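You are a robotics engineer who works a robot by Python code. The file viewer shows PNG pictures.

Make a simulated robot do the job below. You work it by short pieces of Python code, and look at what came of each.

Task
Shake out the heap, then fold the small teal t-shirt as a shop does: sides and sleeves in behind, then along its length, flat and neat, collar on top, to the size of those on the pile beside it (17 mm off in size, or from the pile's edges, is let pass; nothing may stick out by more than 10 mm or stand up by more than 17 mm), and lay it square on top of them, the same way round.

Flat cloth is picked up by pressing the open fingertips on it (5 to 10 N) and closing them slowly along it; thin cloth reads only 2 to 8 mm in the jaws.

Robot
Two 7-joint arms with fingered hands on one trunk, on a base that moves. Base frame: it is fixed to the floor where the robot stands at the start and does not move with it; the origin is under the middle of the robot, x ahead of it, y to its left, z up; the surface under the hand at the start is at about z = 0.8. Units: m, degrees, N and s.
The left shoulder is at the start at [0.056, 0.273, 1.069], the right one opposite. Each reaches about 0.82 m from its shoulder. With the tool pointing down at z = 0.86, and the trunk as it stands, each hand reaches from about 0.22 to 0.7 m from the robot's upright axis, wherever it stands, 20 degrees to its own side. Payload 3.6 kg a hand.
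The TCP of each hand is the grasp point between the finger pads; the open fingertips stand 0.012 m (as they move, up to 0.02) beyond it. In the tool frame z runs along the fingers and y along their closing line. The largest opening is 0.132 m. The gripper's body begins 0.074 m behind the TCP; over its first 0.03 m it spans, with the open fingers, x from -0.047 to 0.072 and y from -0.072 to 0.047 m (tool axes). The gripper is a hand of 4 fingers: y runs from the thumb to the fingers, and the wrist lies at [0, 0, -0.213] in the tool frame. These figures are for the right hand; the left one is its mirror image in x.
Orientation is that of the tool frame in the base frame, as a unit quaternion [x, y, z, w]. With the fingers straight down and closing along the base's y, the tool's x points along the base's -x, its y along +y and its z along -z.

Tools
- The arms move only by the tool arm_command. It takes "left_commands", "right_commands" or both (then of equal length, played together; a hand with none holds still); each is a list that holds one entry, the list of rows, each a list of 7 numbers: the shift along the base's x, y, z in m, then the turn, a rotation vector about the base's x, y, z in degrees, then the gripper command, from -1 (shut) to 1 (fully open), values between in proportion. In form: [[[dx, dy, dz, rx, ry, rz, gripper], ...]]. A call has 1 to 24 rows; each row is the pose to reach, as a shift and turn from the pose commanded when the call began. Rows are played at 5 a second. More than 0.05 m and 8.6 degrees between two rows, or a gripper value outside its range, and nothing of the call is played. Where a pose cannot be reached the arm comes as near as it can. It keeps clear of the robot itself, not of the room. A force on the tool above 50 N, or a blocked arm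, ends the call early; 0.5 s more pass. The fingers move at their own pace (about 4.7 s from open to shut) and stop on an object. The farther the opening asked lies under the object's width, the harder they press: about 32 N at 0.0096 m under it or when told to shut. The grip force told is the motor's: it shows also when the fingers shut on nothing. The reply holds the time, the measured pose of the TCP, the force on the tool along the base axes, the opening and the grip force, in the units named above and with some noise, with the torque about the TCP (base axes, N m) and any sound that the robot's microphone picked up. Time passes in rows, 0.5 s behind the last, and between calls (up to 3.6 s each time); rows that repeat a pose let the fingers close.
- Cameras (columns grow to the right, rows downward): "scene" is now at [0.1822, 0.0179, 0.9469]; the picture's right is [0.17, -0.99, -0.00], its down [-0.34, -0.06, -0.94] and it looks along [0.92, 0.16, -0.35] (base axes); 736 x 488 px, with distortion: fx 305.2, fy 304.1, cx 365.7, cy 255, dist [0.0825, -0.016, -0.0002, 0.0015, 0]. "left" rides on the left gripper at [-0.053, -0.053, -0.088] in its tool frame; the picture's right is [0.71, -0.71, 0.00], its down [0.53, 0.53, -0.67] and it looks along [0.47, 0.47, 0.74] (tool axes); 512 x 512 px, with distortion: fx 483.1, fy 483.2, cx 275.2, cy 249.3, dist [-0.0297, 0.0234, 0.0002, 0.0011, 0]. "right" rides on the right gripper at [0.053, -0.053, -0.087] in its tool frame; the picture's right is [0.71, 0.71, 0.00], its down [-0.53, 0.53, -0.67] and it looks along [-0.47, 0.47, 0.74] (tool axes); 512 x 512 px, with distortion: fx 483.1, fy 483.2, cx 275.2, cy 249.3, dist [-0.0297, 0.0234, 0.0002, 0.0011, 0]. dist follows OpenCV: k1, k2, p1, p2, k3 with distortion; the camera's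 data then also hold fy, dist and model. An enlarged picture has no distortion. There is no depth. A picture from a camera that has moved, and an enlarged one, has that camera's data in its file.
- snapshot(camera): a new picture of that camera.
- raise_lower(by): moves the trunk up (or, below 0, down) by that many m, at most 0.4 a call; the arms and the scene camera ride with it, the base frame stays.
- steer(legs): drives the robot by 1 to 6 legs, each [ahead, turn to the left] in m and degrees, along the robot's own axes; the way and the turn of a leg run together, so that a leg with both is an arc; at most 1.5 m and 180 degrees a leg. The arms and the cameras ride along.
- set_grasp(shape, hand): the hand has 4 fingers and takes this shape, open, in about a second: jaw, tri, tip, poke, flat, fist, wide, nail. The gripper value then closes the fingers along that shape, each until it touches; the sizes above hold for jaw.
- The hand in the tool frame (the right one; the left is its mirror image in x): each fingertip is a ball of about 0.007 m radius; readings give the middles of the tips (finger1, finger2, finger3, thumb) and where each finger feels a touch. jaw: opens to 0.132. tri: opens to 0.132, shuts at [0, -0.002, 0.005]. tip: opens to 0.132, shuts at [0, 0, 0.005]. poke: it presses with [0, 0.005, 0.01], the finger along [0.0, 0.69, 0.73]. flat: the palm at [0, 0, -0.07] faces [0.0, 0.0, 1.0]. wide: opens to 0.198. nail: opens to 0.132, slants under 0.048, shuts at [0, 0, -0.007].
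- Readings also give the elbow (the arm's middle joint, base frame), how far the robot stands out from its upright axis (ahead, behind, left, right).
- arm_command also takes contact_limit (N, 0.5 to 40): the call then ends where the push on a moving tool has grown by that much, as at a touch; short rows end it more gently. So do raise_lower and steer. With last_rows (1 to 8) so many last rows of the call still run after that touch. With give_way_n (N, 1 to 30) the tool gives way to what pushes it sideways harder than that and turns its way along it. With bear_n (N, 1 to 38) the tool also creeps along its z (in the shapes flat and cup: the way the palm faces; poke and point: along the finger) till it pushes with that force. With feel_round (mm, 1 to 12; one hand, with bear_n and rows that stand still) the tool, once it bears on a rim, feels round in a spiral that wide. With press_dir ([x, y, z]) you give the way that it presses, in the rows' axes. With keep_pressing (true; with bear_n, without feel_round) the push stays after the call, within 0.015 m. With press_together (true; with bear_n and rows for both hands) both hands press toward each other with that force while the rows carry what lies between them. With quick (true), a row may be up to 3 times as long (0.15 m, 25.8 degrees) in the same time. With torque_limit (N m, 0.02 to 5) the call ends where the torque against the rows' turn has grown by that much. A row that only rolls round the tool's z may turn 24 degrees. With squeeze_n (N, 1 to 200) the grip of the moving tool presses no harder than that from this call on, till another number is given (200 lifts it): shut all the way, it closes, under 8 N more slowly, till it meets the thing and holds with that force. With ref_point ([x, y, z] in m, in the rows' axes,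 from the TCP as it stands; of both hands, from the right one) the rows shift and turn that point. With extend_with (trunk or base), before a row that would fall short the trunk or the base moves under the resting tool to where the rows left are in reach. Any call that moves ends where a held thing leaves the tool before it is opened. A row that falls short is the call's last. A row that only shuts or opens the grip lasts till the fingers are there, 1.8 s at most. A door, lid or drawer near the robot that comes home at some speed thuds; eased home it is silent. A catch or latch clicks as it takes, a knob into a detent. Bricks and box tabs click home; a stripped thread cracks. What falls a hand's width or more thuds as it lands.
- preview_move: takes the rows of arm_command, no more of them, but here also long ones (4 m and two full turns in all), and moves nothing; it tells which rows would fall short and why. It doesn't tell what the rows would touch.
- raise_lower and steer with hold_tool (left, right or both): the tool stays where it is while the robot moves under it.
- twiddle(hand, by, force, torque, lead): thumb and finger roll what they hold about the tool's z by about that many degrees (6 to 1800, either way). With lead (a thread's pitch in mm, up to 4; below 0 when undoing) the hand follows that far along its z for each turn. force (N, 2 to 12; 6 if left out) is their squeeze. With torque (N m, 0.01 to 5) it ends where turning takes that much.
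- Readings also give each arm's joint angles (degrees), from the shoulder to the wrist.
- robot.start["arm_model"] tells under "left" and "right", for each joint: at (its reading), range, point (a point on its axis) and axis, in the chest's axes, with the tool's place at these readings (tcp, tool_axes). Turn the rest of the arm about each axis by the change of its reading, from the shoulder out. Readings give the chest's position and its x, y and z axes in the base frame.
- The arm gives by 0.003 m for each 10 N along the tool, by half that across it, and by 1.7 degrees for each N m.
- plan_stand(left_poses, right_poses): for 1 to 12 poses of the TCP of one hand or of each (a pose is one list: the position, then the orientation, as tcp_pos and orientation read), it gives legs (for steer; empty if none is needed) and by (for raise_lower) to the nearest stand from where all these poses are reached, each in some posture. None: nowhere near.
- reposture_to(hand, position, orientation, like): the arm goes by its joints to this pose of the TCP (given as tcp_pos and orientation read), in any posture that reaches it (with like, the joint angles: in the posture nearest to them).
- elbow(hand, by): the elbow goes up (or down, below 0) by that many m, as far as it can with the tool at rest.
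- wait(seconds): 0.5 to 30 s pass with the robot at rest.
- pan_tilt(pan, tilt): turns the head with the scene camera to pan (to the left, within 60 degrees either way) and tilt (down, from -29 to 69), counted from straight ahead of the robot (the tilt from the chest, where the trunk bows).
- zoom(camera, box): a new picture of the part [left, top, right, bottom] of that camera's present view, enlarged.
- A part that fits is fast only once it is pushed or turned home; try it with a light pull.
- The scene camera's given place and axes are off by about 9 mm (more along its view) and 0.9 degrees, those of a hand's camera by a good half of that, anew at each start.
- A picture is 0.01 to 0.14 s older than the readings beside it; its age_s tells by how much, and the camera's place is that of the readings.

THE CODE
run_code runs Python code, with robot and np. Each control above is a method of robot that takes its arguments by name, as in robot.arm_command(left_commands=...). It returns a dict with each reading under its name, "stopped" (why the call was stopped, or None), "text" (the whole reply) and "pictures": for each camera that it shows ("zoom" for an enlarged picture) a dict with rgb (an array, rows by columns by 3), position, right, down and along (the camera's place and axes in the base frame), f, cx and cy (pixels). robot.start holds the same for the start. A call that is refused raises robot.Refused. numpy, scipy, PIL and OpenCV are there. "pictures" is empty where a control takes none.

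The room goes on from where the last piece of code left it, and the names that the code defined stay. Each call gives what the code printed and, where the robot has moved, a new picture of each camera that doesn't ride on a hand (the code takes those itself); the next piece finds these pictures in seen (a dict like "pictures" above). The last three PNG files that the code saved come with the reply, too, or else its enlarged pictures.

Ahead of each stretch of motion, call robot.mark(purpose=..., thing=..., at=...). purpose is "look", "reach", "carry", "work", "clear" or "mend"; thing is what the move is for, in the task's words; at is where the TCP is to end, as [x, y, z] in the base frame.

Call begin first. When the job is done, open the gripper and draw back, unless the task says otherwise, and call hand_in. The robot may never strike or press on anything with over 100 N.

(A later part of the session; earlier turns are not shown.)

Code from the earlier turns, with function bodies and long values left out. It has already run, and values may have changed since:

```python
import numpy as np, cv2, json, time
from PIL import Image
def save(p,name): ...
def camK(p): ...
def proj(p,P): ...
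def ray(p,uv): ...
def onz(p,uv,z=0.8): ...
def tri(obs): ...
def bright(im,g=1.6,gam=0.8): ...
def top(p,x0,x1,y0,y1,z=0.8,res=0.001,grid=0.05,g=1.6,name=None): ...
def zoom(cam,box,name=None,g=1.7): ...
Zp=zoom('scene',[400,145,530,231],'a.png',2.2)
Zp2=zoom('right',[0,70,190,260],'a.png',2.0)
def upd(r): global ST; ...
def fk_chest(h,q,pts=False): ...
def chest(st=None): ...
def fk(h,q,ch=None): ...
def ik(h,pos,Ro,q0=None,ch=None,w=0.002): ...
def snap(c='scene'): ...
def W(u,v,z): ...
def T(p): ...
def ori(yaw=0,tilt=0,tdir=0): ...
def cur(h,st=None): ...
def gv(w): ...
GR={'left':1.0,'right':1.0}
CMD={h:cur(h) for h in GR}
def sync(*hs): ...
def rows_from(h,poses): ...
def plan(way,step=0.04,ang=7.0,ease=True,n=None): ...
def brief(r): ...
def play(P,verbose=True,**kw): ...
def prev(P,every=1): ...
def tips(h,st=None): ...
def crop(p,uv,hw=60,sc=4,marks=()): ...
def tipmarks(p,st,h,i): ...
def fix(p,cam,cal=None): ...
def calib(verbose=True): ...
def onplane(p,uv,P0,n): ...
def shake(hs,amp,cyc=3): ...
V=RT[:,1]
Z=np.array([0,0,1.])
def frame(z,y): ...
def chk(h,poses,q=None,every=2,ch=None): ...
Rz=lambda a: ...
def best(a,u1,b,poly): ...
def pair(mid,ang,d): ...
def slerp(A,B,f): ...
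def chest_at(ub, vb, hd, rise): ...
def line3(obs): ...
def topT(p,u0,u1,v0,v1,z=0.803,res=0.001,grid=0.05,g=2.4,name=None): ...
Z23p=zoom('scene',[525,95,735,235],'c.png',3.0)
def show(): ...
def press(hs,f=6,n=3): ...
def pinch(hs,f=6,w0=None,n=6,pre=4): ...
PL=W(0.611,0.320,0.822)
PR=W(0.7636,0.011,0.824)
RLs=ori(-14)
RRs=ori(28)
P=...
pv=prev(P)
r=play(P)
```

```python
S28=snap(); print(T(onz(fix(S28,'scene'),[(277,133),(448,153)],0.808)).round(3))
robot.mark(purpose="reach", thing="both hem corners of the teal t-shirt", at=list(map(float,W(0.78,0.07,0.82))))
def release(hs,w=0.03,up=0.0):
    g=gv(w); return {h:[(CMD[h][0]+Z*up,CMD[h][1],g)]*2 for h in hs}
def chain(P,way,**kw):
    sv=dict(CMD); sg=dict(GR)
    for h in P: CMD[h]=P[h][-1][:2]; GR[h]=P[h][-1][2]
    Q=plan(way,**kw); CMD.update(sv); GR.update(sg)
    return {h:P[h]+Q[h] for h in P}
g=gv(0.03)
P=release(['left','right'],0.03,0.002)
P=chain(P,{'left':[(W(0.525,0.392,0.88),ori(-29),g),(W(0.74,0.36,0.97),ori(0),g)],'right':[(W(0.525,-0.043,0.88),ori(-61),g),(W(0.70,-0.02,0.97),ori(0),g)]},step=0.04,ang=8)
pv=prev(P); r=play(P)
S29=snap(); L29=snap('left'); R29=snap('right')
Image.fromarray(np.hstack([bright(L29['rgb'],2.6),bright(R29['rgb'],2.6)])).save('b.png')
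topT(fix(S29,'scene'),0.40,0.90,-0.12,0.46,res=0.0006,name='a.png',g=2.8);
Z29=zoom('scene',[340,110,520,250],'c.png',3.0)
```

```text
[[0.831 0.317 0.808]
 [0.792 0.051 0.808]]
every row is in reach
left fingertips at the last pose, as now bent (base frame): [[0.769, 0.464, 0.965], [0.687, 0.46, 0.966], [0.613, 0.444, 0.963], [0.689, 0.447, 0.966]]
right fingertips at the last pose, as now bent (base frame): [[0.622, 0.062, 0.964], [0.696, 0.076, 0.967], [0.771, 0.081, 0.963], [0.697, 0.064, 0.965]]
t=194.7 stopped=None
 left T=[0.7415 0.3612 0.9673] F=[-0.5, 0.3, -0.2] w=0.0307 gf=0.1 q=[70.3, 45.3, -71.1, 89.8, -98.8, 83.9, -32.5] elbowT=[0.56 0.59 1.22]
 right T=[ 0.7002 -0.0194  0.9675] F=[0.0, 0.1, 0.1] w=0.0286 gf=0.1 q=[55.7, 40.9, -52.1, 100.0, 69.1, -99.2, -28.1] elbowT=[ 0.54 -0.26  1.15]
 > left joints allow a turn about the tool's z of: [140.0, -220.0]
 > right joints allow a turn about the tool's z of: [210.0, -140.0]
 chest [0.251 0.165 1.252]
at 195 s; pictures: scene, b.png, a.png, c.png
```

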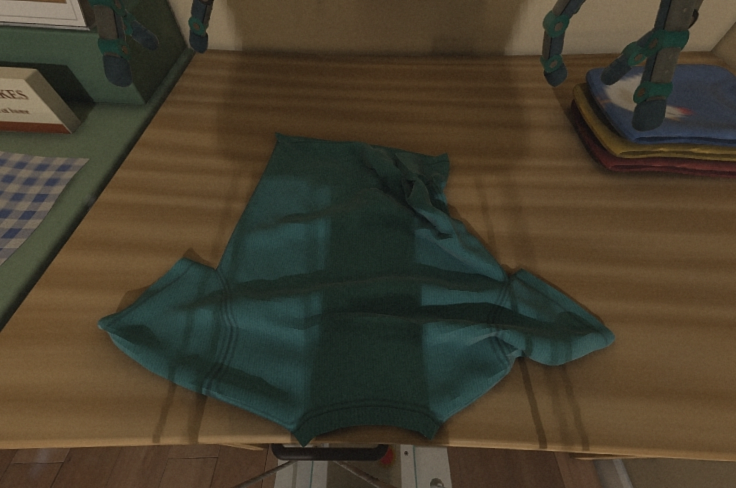

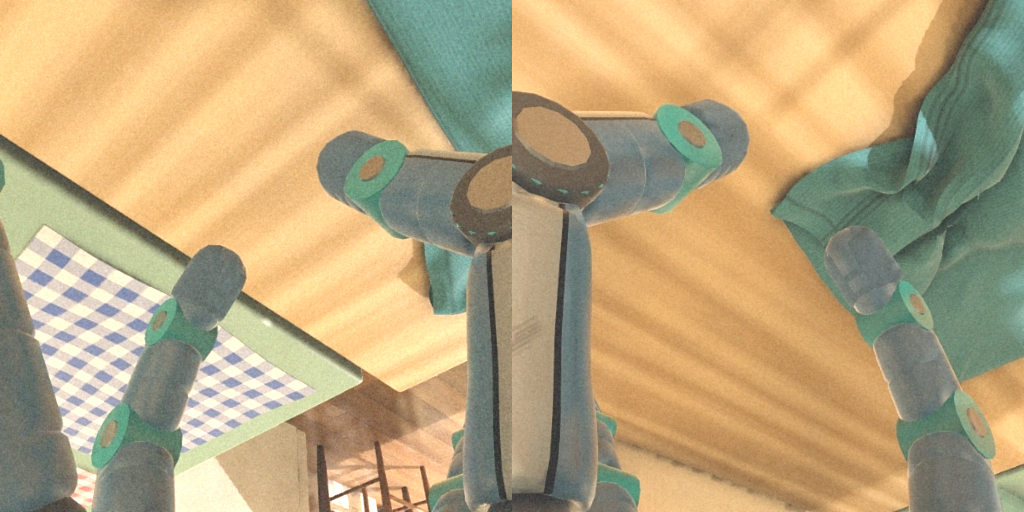

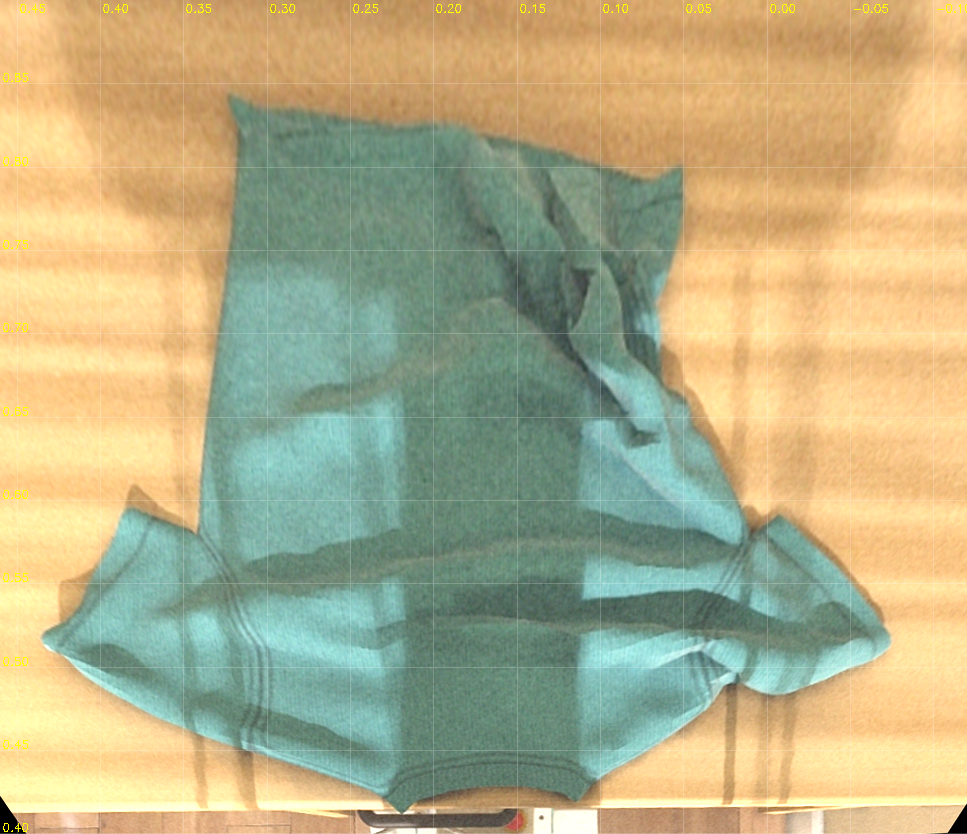

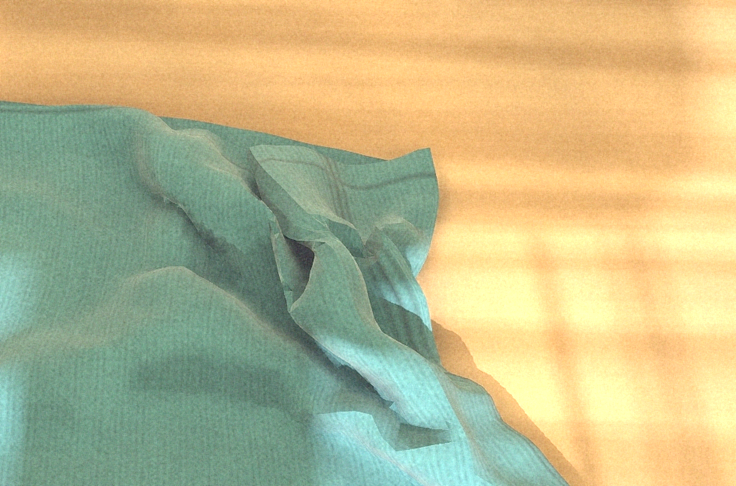

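```python
Z29r=zoom('right',[240,90,500,350],'a.png',2.8)
topT(fix(Z29r,'right'),0.62,0.86,0.0,0.24,z=0.812,res=0.0003,name='b.png',g=2.8,grid=0.02);
Z29b=zoom('scene',[385,135,465,200],'c.png',3.2)
```

```text
at 195 s; pictures: a.png, b.png, c.png
```

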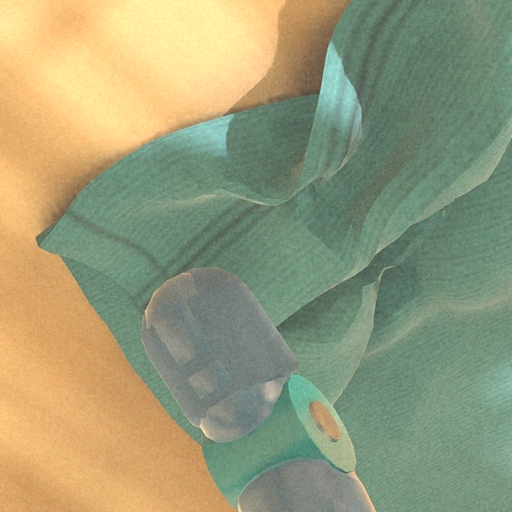

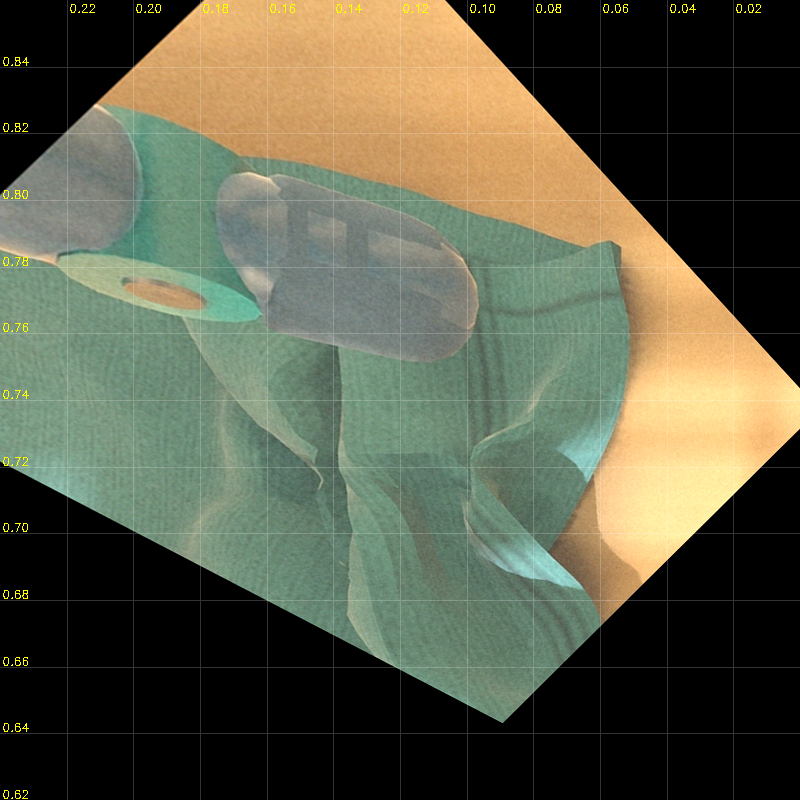

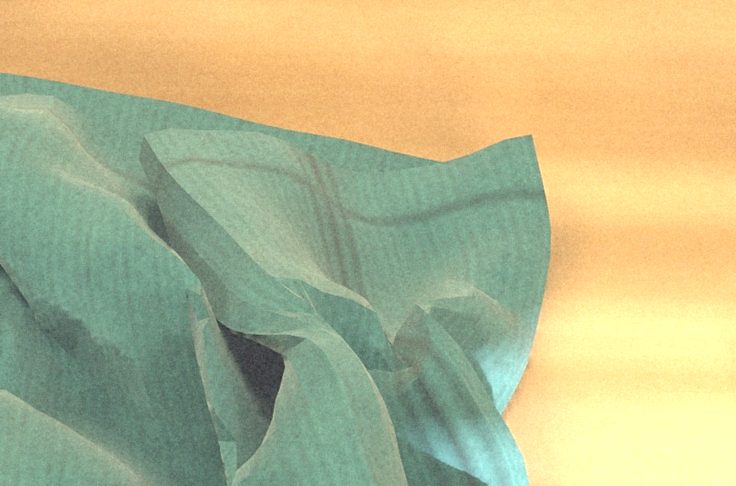

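```python
r=upd(robot.raise_lower(by=-0.07)); sync()
g=gv(0.03)
P=plan({'left':[(W(0.812,0.305,0.87),ori(0),g)],'right':[(W(0.76,0.10,0.895),ori(0),g)]},step=0.03,ang=8)
pv=prev(P); r=play(P)
R30=snap('right'); L30=snap('left')
Z30r=zoom('right',[150,0,450,300],'a.png',2.8)
Z30l=zoom('left',[130,0,430,300],'b.png',2.8)
upd(robot.pan_tilt(pan=0,tilt=42))
uv=proj(fix(snap(),'scene'),W(0.77,0.11,0.82))
Z30s=zoom('scene',[int(uv[0]-65),int(uv[1]-40),int(uv[0]+65),int(uv[1]+46)],'c.png',3.2)
```

```text
every row is in reach
left fingertips at the last pose, as now bent (base frame): [[0.855, 0.419, 0.873], [0.763, 0.429, 0.864], [0.67, 0.395, 0.878], [0.768, 0.386, 0.864]]
right fingertips at the last pose, as now bent (base frame): [[0.647, 0.186, 0.901], [0.738, 0.22, 0.888], [0.833, 0.21, 0.901], [0.743, 0.176, 0.888]]
t=197.8 stopped=None
 left T=[0.8119 0.3047 0.8684] F=[-0.5, 0.2, -0.4] w=0.0307 gf=0.0 q=[75.3, 27.5, -72.9, 60.2, -98.9, 81.4, -43.6] elbowT=[0.59 0.49 1.13]
 right T=[0.7602 0.1006 0.894 ] F=[0.2, 0.2, 0.0] w=0.0286 gf=0.1 q=[68.2, 19.2, -55.4, 71.5, 65.1, -96.9, -31.4] elbowT=[ 0.59 -0.13  1.09]
 > left joints allow a turn about the tool's z of: [120.0, -220.0]
 > right joints allow a turn about the tool's z of: [220.0, -140.0]
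 chest [0.254 0.164 1.18 ]
at 199 s; pictures: scene, a.png, b.png, c.png
```

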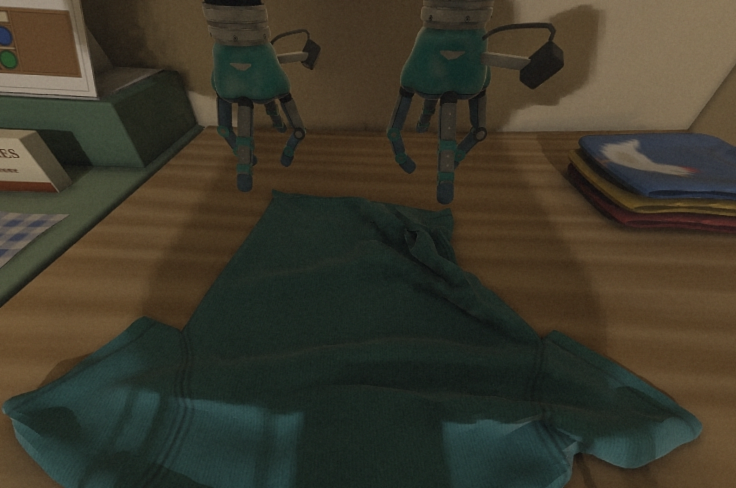

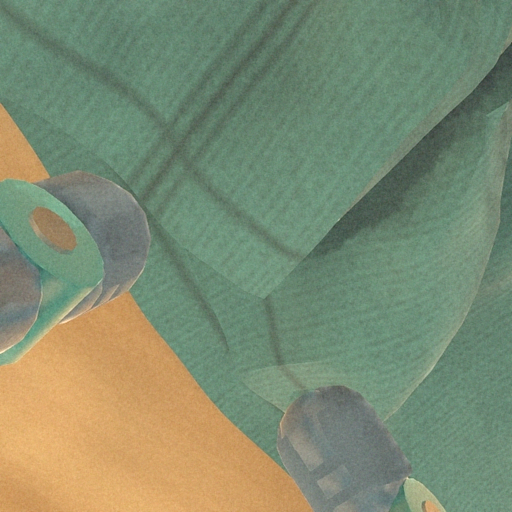

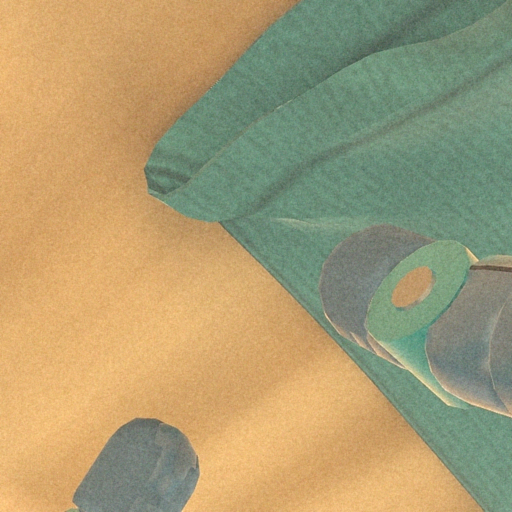

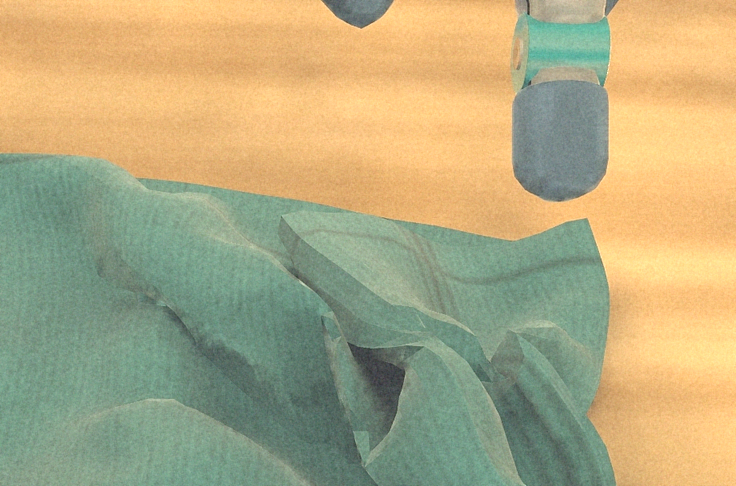

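```python
a=fix(Z30s,'scene'); b=fix(Z30r,'right'); c_=fix(Z29b,'scene')
for n,u1,u2,u3 in[('seamXband',(425,258),(175,143),(325,195)),('ridge end',(282,217),(266,297),(145,139)),('seam edge',(405,228),(145,200),(305,152)),('ridge band',(297,236),(302,259),(168,166))]:
    X,e=tri([(a,u1),(b,u2),(c_,u3)]); print(n,T(X).round(4),np.round(e,4))
X,e=tri([(a,(187,193)),(b,(240,375))]); print('pleat2',T(X).round(4),np.round(e,4))
X,e=tri([(a,(323,318)),(b,(507,103))]); print('pleat2 near',T(X).round(4),np.round(e,4))
l=fix(Z30l,'left'); print('B',T(tri([(l,(150,190)),(fix(S29,'scene'),(276,133))])[0]), T(onz(l,[(150,190),(220,222),(400,420),(300,0)],0.806)).round(3))
print('front hem edge',T(onz(b,[(0,100),(135,295),(280,465)],0.804)).round(3))
```

```text
seamXband [0.7671 0.097  0.8133] [0.0006 0.0004 0.0003]
ridge end [0.7757 0.1328 0.8193] [0.0004 0.001  0.0007]
seam edge [0.7803 0.1005 0.8134] [0.0006 0.0001 0.0007]
ridge band [0.7628 0.1296 0.8226] [0.0003 0.001  0.0009]
pleat2 [0.8026 0.154  0.8076] [0.0013 0.0013]
pleat2 near [0.715  0.1279 0.8327] [0.0002 0.0002]
B [0.82835949 0.31589211 0.81051393] [[0.827 0.316 0.806]
 [0.813 0.312 0.806]
 [0.746 0.319 0.806]
 [0.832 0.273 0.806]]
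front hem edge [[0.789 0.067 0.804]
 [0.804 0.118 0.804]
 [0.818 0.187 0.804]]
at 199 s; pictures: none, as the robot has not moved
```

```python
PL=W(0.808,0.298,0.822)
robot.mark(purpose="reach", thing="left hem corner of the teal t-shirt", at=list(map(float,PL)))
P=plan({'left':[(PL,ori(-5),gv(0.028))],'right':[(W(0.764,0.108,0.84),ori(0),gv(0.013))]},step=0.02)
r=play(P,verbose=False)
r=pinch(['left'],f=6); print(r['left_fingertips'])
robot.mark(purpose="work", thing="teal t-shirt: stroke the pleat out of the hem", at=list(map(float,W(0.79,0.03,0.815))))
P=plan({'right':[(W(0.764,0.108,0.820),ori(0),gv(0.013))]},step=0.012); r=play(P,verbose=False)
p,Rq=CMD['right']; g=GR['right']
seq=[(p,Rq,g)]*3+[(p+W(0.02,-0.07,0)*f,Rq,g) for f in np.linspace(0,1,10)[1:]]
r=play({'right':seq},bear_n=3)
Z31r=zoom('right',[60,40,460,440],'a.png',2.8)
Z31s=zoom('scene',[230,150,560,370],'c.png',3.2)
```

```text
t=203.5 stopped=None
 left T=[0.808  0.2971 0.8097] F=[-0.3, -0.6, 7.1] w=0.0145 gf=31.9 q=[71.5, 22.2, -75.4, 53.1, -100.9, 75.9, -50.7] elbowT=[0.59 0.47 1.1 ]
 right T=[0.7634 0.1079 0.8393] F=[0.2, 0.1, 0.0] w=0.0130 gf=0.1 q=[65.3, 15.3, -58.1, 64.2, 61.7, -90.5, -34.7] elbowT=[ 0.58 -0.11  1.07]
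 > left joints allow a turn about the tool's z of: [120.0, -230.0]
 chest [0.254 0.164 1.18 ]
[[-0.0756, -0.0004, 0.0035], [-0.0001, 0.0044, 0.0012], [0.0793, -0.0001, 0.0017], [0.0002, -0.0081, 0.0021]]
t=207.6 stopped=None
 left T=[0.8079 0.297  0.8097] F=[0.1, -0.8, 6.4] w=0.0145 gf=31.4 q=[71.6, 22.2, -75.4, 52.9, -100.8, 76.0, -50.8] elbowT=[0.59 0.47 1.1 ]
 right T=[0.7839 0.0386 0.8167] F=[-0.2, 1.0, 2.3] w=0.0130 gf=0.0 q=[61.5, 22.2, -57.0, 63.9, 61.9, -87.6, -42.3] elbowT=[ 0.57 -0.16  1.06]
 > right joints allow a turn about the tool's z of: [240.0, -130.0]
 chest [0.253 0.164 1.18 ]
at 208 s; pictures: scene, a.png, c.png
```

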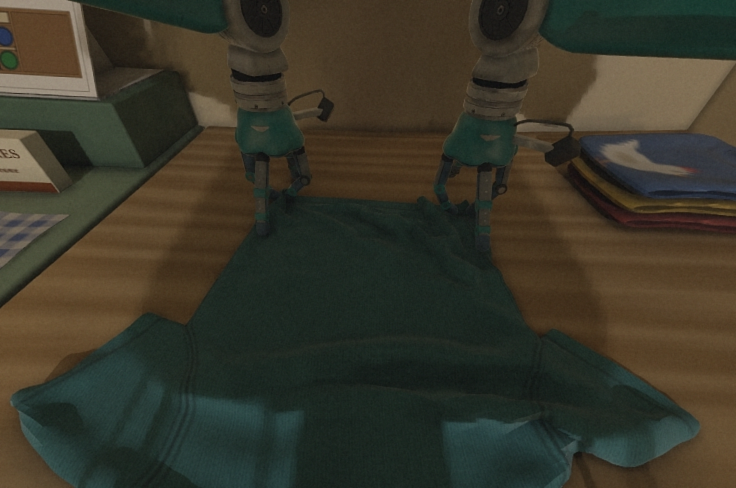

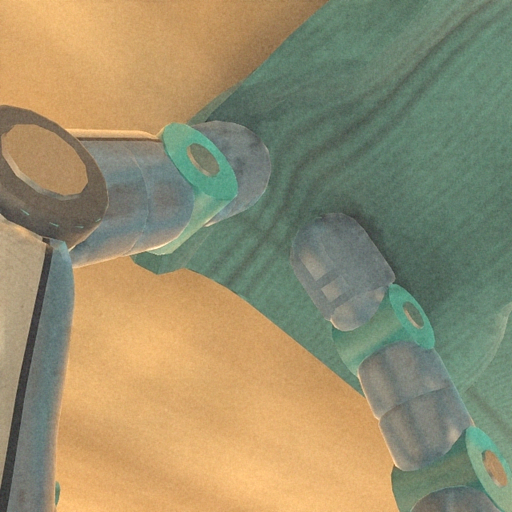

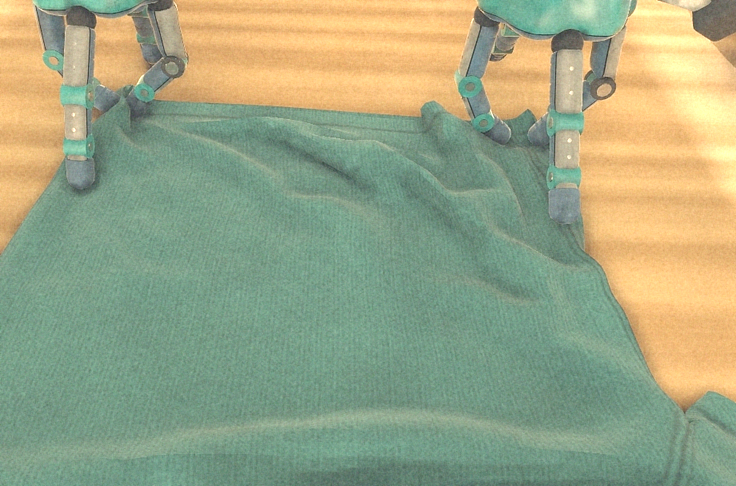

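```python
p,Rq=CMD['right']; g=GR['right']
seq=[(p+W(0.022,-0.022,0)*f,Rq,g) for f in np.linspace(0,1,6)[1:]]
r=play({'right':seq},bear_n=3)
p,Rq=CMD['right']
P=plan({'right':[(p+W(0,0,0.018),Rq,gv(0.028))]},step=0.012); P['right']+=P['right'][-1:]
r=play(P)
Z32r=zoom('right',[60,0,460,400],'a.png',2.8)
Z32s=zoom('scene',[230,150,560,370],'c.png',3.2)
topT(fix(Z32r,'right'),0.72,0.86,-0.04,0.12,z=0.807,res=0.00025,name='b.png',g=2.8,grid=0.02);
```

```text
t=209.3 stopped=None
 left T=[0.8078 0.297  0.8097] F=[0.3, -0.7, 6.2] w=0.0145 gf=32.3 q=[71.6, 22.1, -75.4, 52.9, -100.8, 76.0, -50.8] elbowT=[0.59 0.47 1.1 ]
 right T=[0.8053 0.0163 0.8172] F=[-1.2, 1.5, 3.8] w=0.0128 gf=0.1 q=[62.8, 22.4, -56.1, 57.5, 62.9, -86.2, -48.2] elbowT=[ 0.58 -0.16  1.06]
 > right joints allow a turn about the tool's z of: [250.0, -120.0]
 chest [0.253 0.164 1.18 ]
t=210.9 stopped=None
 left T=[0.8079 0.2971 0.8097] F=[-0.5, -0.6, 6.8] w=0.0145 gf=31.9 q=[71.6, 22.2, -75.4, 52.9, -100.8, 76.1, -50.8] elbowT=[0.59 0.47 1.1 ]
 right T=[0.8061 0.0165 0.8343] F=[0.1, 0.1, 0.2] w=0.0271 gf=0.0 q=[63.8, 23.4, -55.4, 59.6, 63.4, -88.3, -47.2] elbowT=[ 0.58 -0.16  1.07]
 > right joints allow a turn about the tool's z of: [250.0, -120.0]
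 chest [0.254 0.164 1.18 ]
at 211 s; pictures: scene, a.png, c.png, b.png
```

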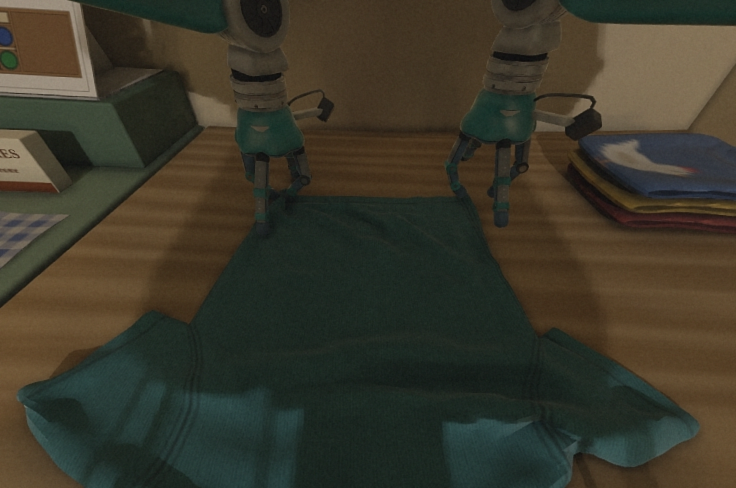

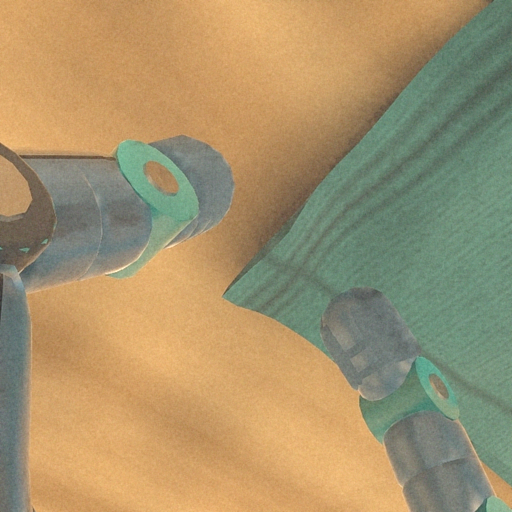

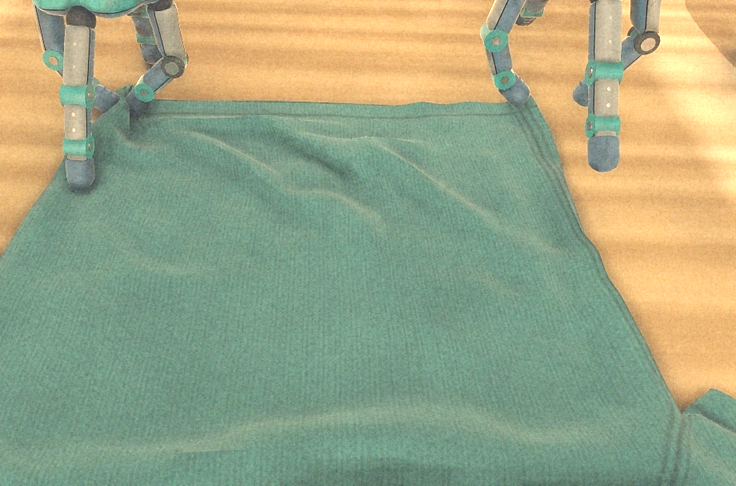

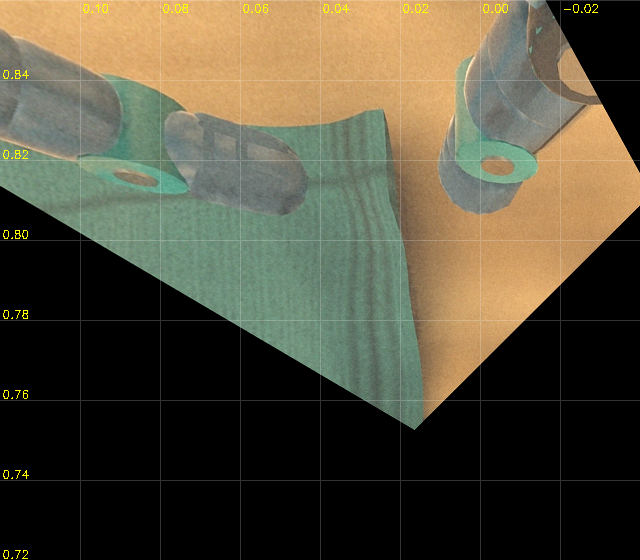

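```python
PR=W(0.808,0.036,0.822)
robot.mark(purpose="work", thing="teal t-shirt: draw it flat by the hem corners", at=list(map(float,W(0.842,0.036,0.825))))
P=plan({'right':[(PR+Z*0.01,ori(5),gv(0.028)),(PR,ori(5),gv(0.028))]},step=0.015); r=play(P,verbose=False)
r=pinch(['right'],f=6); print(r['right_fingertips'])
sync('left')
P=plan({'left':[(W(0.81,0.30,0.835),ori(-3),-1),(W(0.835,0.308,0.845),ori(0),-1),(W(0.845,0.309,0.826),ori(0),-1)],
        'right':[(W(0.81,0.036,0.835),ori(3),-1),(W(0.835,0.036,0.845),ori(0),-1),(W(0.845,0.035,0.826),ori(0),-1)]},step=0.012)
pv=prev(P)
if 'every row is in reach' in pv['text']: r=play(P)
Image.fromarray(bright(snap()['rgb'],2.8)).save('a.png')
```

```text
t=216.1 stopped=None
 left T=[0.8077 0.2972 0.8098] F=[0.4, -0.4, 6.1] w=0.0145 gf=32.1 q=[71.5, 22.1, -75.4, 52.8, -100.8, 76.0, -50.8] elbowT=[0.59 0.47 1.1 ]
 right T=[0.8086 0.0374 0.8126] F=[-1.3, -0.2, 6.8] w=0.0126 gf=31.5 q=[64.3, 18.7, -56.9, 53.0, 62.3, -84.8, -53.2] elbowT=[ 0.58 -0.13  1.07]
 > right joints allow a turn about the tool's z of: [250.0, -120.0]
 chest [0.253 0.164 1.18 ]
[[0.0845, 0.0001, -0.0002], [0.0003, 0.0058, 0.0011], [-0.0808, -0.0003, 0.0015], [0.0001, -0.0064, 0.0011]]
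every row is in reach
left fingertips at the last pose, as now bent (base frame): [[0.872, 0.426, 0.819], [0.797, 0.421, 0.822], [0.719, 0.406, 0.821], [0.799, 0.409, 0.821]]
right fingertips at the last pose, as now bent (base frame): [[0.75, 0.132, 0.823], [0.833, 0.148, 0.822], [0.914, 0.153, 0.822], [0.834, 0.136, 0.821]]
t=218.2 stopped=None
 left T=[0.8449 0.3103 0.8232] F=[-0.5, -1.4, -0.3] w=0.0143 gf=32.4 q=[74.9, 16.6, -73.8, 35.5, -98.2, 76.4, -57.8] elbowT=[0.59 0.44 1.11]
 right T=[0.8455 0.0347 0.8235] F=[-0.5, 1.7, 0.4] w=0.0126 gf=32.3 q=[70.8, 11.9, -54.9, 33.0, 63.0, -82.1, -58.8] elbowT=[ 0.59 -0.09  1.09]
 > left joints allow a turn about the tool's z of: [110.0, -230.0]
 > right joints allow a turn about the tool's z of: [240.0, -110.0]
 chest [0.254 0.164 1.181]
at 219 s; pictures: scene, a.png
```

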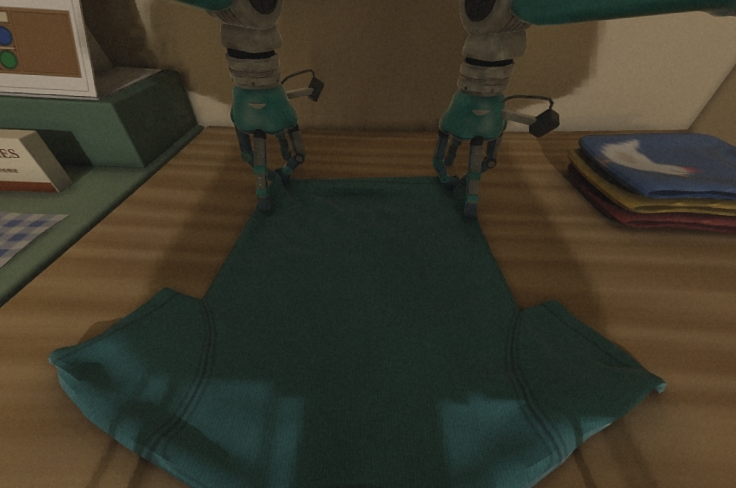

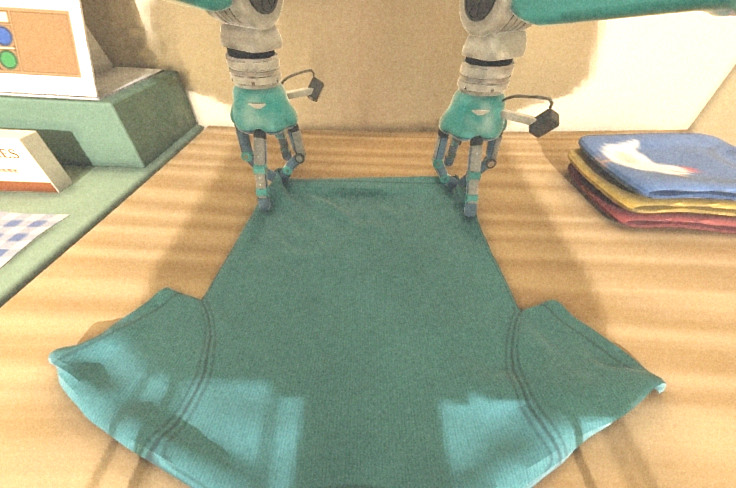

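```python
robot.mark(purpose="clear", thing="teal t-shirt", at=list(map(float,W(0.72,-0.06,1.07))))
g=gv(0.03)
P={h:[(CMD[h][0]+V*s_*0.002,CMD[h][1],g)]*2 for h,s_ in(('left',-1),('right',1))}
P=chain(P,{'left':[(W(0.843,0.318,0.87),ori(0),g),(W(0.66,0.45,0.93),ori(-15),g)],'right':[(W(0.843,0.028,0.87),ori(0),g),(W(0.66,-0.07,0.93),ori(0),g)]},step=0.04,ang=8)
pv=prev(P); r=play(P)
r=upd(robot.raise_lower(by=0.14)); sync()
upd(robot.pan_tilt(pan=0,tilt=62))
S33=snap(); Z33=zoom('scene',[150,90,600,400],'b.png',2.8)
topT(fix(Z33,'scene'),0.42,0.90,-0.12,0.46,z=0.806,res=0.0006,name='a.png',g=2.8);
```

```text
every row is in reach
left fingertips at the last pose, as now bent (base frame): [[0.671, 0.523, 0.923], [0.597, 0.537, 0.926], [0.522, 0.543, 0.923], [0.595, 0.525, 0.925]]
right fingertips at the last pose, as now bent (base frame): [[0.581, 0.004, 0.926], [0.663, 0.02, 0.926], [0.739, 0.024, 0.923], [0.664, 0.008, 0.925]]
t=222.3 stopped=None
 left T=[0.66   0.4512 0.9269] F=[-0.4, 0.0, -0.2] w=0.0290 gf=0.0 q=[66.6, 68.9, -69.7, 115.5, -95.2, 81.6, -44.7] elbowT=[0.49 0.68 1.18]
 right T=[ 0.6603 -0.0711  0.9269] F=[-0.2, 0.4, 0.3] w=0.0296 gf=0.0 q=[53.0, 53.5, -48.6, 114.6, 75.0, -100.1, -24.8] elbowT=[ 0.51 -0.32  1.1 ]
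 > left joints allow a turn about the tool's z of: [120.0, -220.0]
 > right joints allow a turn about the tool's z of: [200.0, -150.0]
 chest [0.254 0.164 1.181]
at 226 s; pictures: scene, b.png, a.png
```

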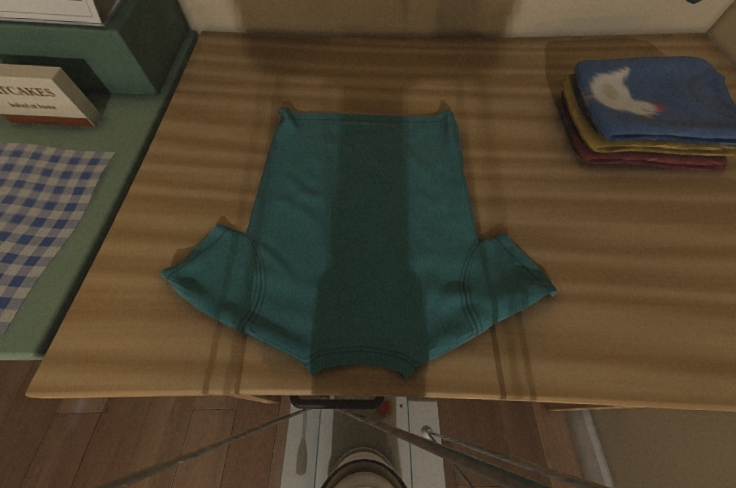

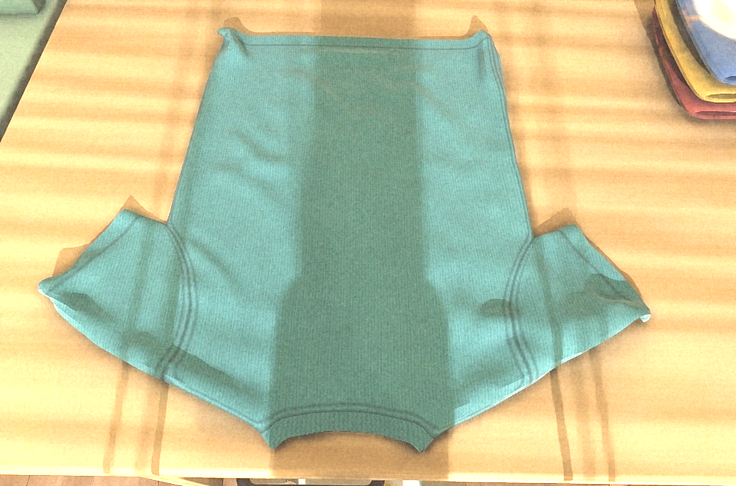

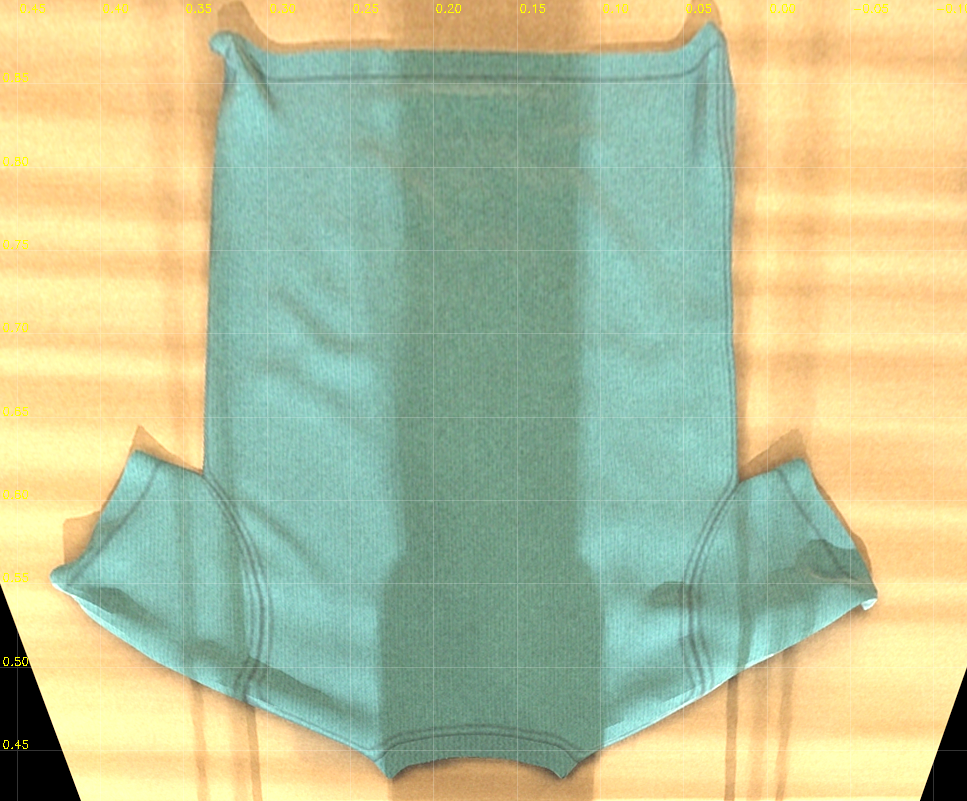

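```python
ims=[]
for p,cam in[(Zp,'scene'),(Z23p,'scene'),(Zp2,'right')]:
    ims.append(topT(fix(p,cam),0.72,0.98,-0.41,-0.12,z=0.857,res=0.0005,grid=0.02,g=2.4))
Image.fromarray(np.hstack(ims[:2])).save('a.png'); Image.fromarray(ims[2]).save('b.png')
```

```text
at 226 s; pictures: a.png, b.png
```

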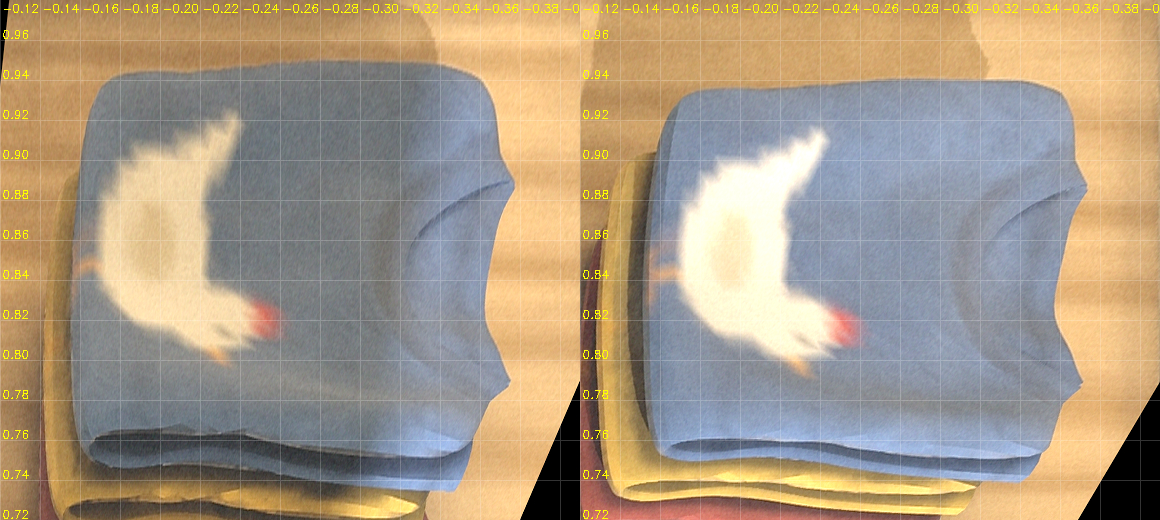

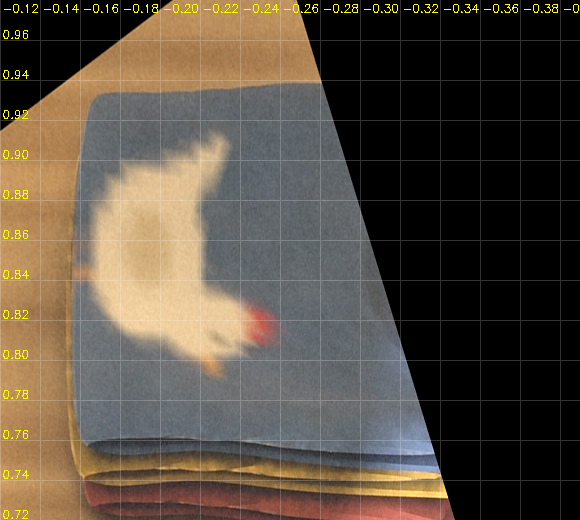

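```python
PL=W(0.583,0.386,0.823); PR=W(0.583,-0.026,0.823)
robot.mark(purpose="reach", thing="both sleeves of the teal t-shirt", at=list(map(float,PL)))
g=gv(0.028)
P=plan({'left':[(PL+Z*0.04,ori(0),g),(PL,ori(0),g)],'right':[(PR+Z*0.04,ori(0),g),(PR,ori(0),g)]},step=0.04)
pv=prev(P); assert 'every row is in reach' in pv['text']
r=play(P)
def pinch(hs,f=6,n=6,pre=4,**kw):
    P={}
    for h in hs:
        w=(GR[h]+1)/2*0.132; p,Rq=CMD[h]
        P[h]=[(p,Rq,GR[h])]*pre+[(p,Rq,gv(w*(1-(i+1)/n))) for i in range(n)]+[(p,Rq,-1.0)]
    return play(P,bear_n=f,**kw)
r=pinch(['left','right'],f=5,squeeze_n=10); print(r['left_fingertips'],r['right_fingertips'])
Image.fromarray(np.hstack([bright(snap('left')['rgb'],2.6),bright(snap('right')['rgb'],2.6)])).save('b.png')
```

```text
every row is in reach
left fingertips at the last pose, as now bent (base frame): [[0.623, 0.47, 0.834], [0.525, 0.479, 0.819], [0.433, 0.446, 0.833], [0.531, 0.436, 0.818]]
right fingertips at the last pose, as now bent (base frame): [[0.489, 0.037, 0.831], [0.578, 0.071, 0.818], [0.672, 0.061, 0.83], [0.584, 0.027, 0.819]]
t=228.0 stopped=None
 left T=[0.5822 0.3863 0.8238] F=[-0.5, 0.2, 0.0] w=0.0275 gf=0.1 q=[37.2, 44.6, -74.6, 102.6, -131.1, 72.1, -21.8] elbowT=[0.46 0.63 1.15]
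 right T=[ 0.5822 -0.0257  0.8236] F=[0.0, 0.1, 0.4] w=0.0281 gf=0.1 q=[33.3, 38.5, -68.7, 101.2, 45.2, -78.3, -23.0] elbowT=[ 0.46 -0.27  1.12]
 > left joints allow a turn about the tool's z of: [200.0, -230.0]
 > right joints allow a turn about the tool's z of: [250.0, -200.0]
 chest [0.25  0.164 1.322]
t=232.1 stopped=None
 left T=[0.5823 0.3857 0.8095] F=[-1.4, -0.2, 5.2] w=0.0122 gf=9.7 q=[36.5, 43.3, -75.2, 99.8, -131.9, 70.2, -22.8] elbowT=[0.46 0.62 1.14]
 right T=[ 0.5825 -0.0262  0.8116] F=[0.4, -0.1, 3.8] w=0.0143 gf=10.4 q=[32.8, 37.6, -69.2, 98.9, 44.3, -76.6, -23.7] elbowT=[ 0.45 -0.27  1.11]
 > left joints allow a turn about the tool's z of: [200.0, -230.0]
 > right joints allow a turn about the tool's z of: [250.0, -200.0]
 chest [0.25  0.164 1.322]
[[-0.0759, -0.0001, 0.0037], [-0.0003, 0.005, 0.0025], [0.0766, -0.0001, 0.004], [0.0005, -0.0083, 0.002]] [[0.0751, -0.0012, 0.0038], [-0.0004, 0.0047, 0.001], [-0.0773, -0.0003, 0.0029], [0.0003, -0.0077, 0.0019]]
at 232 s; pictures: scene, b.png
```

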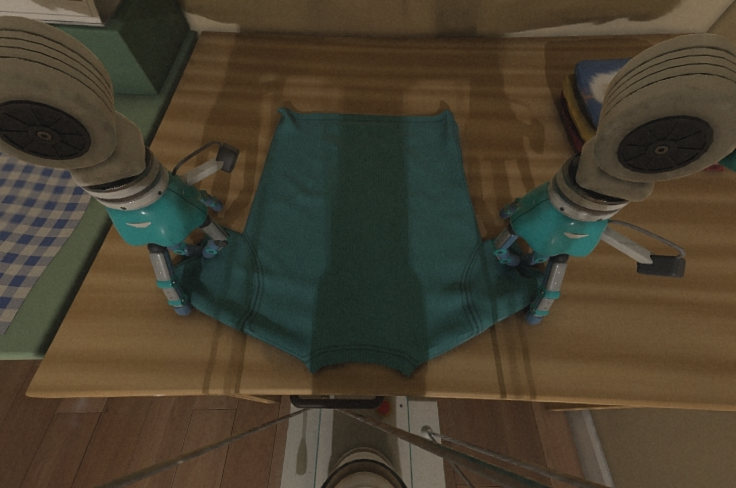

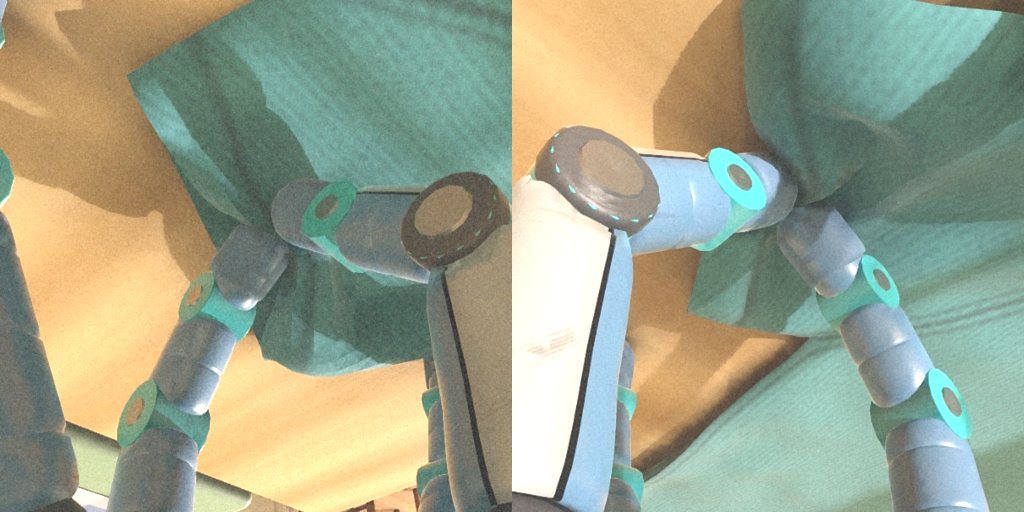

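```python
robot.mark(purpose="work", thing="teal t-shirt: fold the left side and sleeve in", at=list(map(float,W(0.583,0.146,0.832))))
arc=[(0.378,0.835),(0.335,0.88),(0.27,0.90),(0.205,0.882),(0.165,0.85),(0.147,0.832)]
P=plan({'left':[(W(0.583,v,z),ori(0,8*i/5,90),-1) for i,(v,z) in enumerate(arc)]},step=0.022)
pv=prev(P); chk('left',P['left'],every=5); assert 'every row is in reach' in pv['text']
r=play(P)
Image.fromarray(np.hstack([bright(snap('left')['rgb'],2.6),bright(snap('right')['rgb'],2.6)])).save('b.png')
topT(fix(snap(),'scene'),0.42,0.90,-0.12,0.46,z=0.808,res=0.0008,name='a.png',g=2.8);
```

```text
every row is in reach
left fingertips at the last pose, as now bent (base frame): [[0.634, 0.232, 0.825], [0.558, 0.227, 0.828], [0.484, 0.212, 0.826], [0.56, 0.214, 0.826]]
[0.58 0.38 0.82] [  37.   43.  -75.  101. -131.   71.  -22.] 0.0 0.0 [0.46 0.62 1.14]
[0.58 0.31 0.89] [  45.   35.  -73.  107. -128.   86.  -11.] 0.0 0.0 [0.5  0.57 1.15]
[0.58 0.2  0.88] [  50.   15.  -76.   91. -129.   91.   -7.] 0.0 0.0 [0.53 0.47 1.13]
[0.58 0.15 0.83] [  50.    0.  -79.   69. -132.   86.  -10.] 0.0 0.0 [0.51 0.39 1.12]
t=235.6 stopped=None
 left T=[0.5827 0.1475 0.8295] F=[-0.2, 0.4, -0.3] w=0.0111 gf=10.1 q=[51.1, 0.5, -80.3, 68.9, -131.2, 85.0, -9.4] elbowT=[0.51 0.39 1.12]
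 right T=[ 0.5826 -0.0262  0.8116] F=[0.2, 0.1, 4.1] w=0.0143 gf=10.6 q=[32.8, 37.6, -69.2, 99.0, 44.3, -76.6, -23.7] elbowT=[ 0.45 -0.27  1.11]
 > left joints allow a turn about the tool's z of: [170.0, -110.0]
 chest [0.25  0.164 1.322]
at 236 s; pictures: scene, b.png, a.png
```

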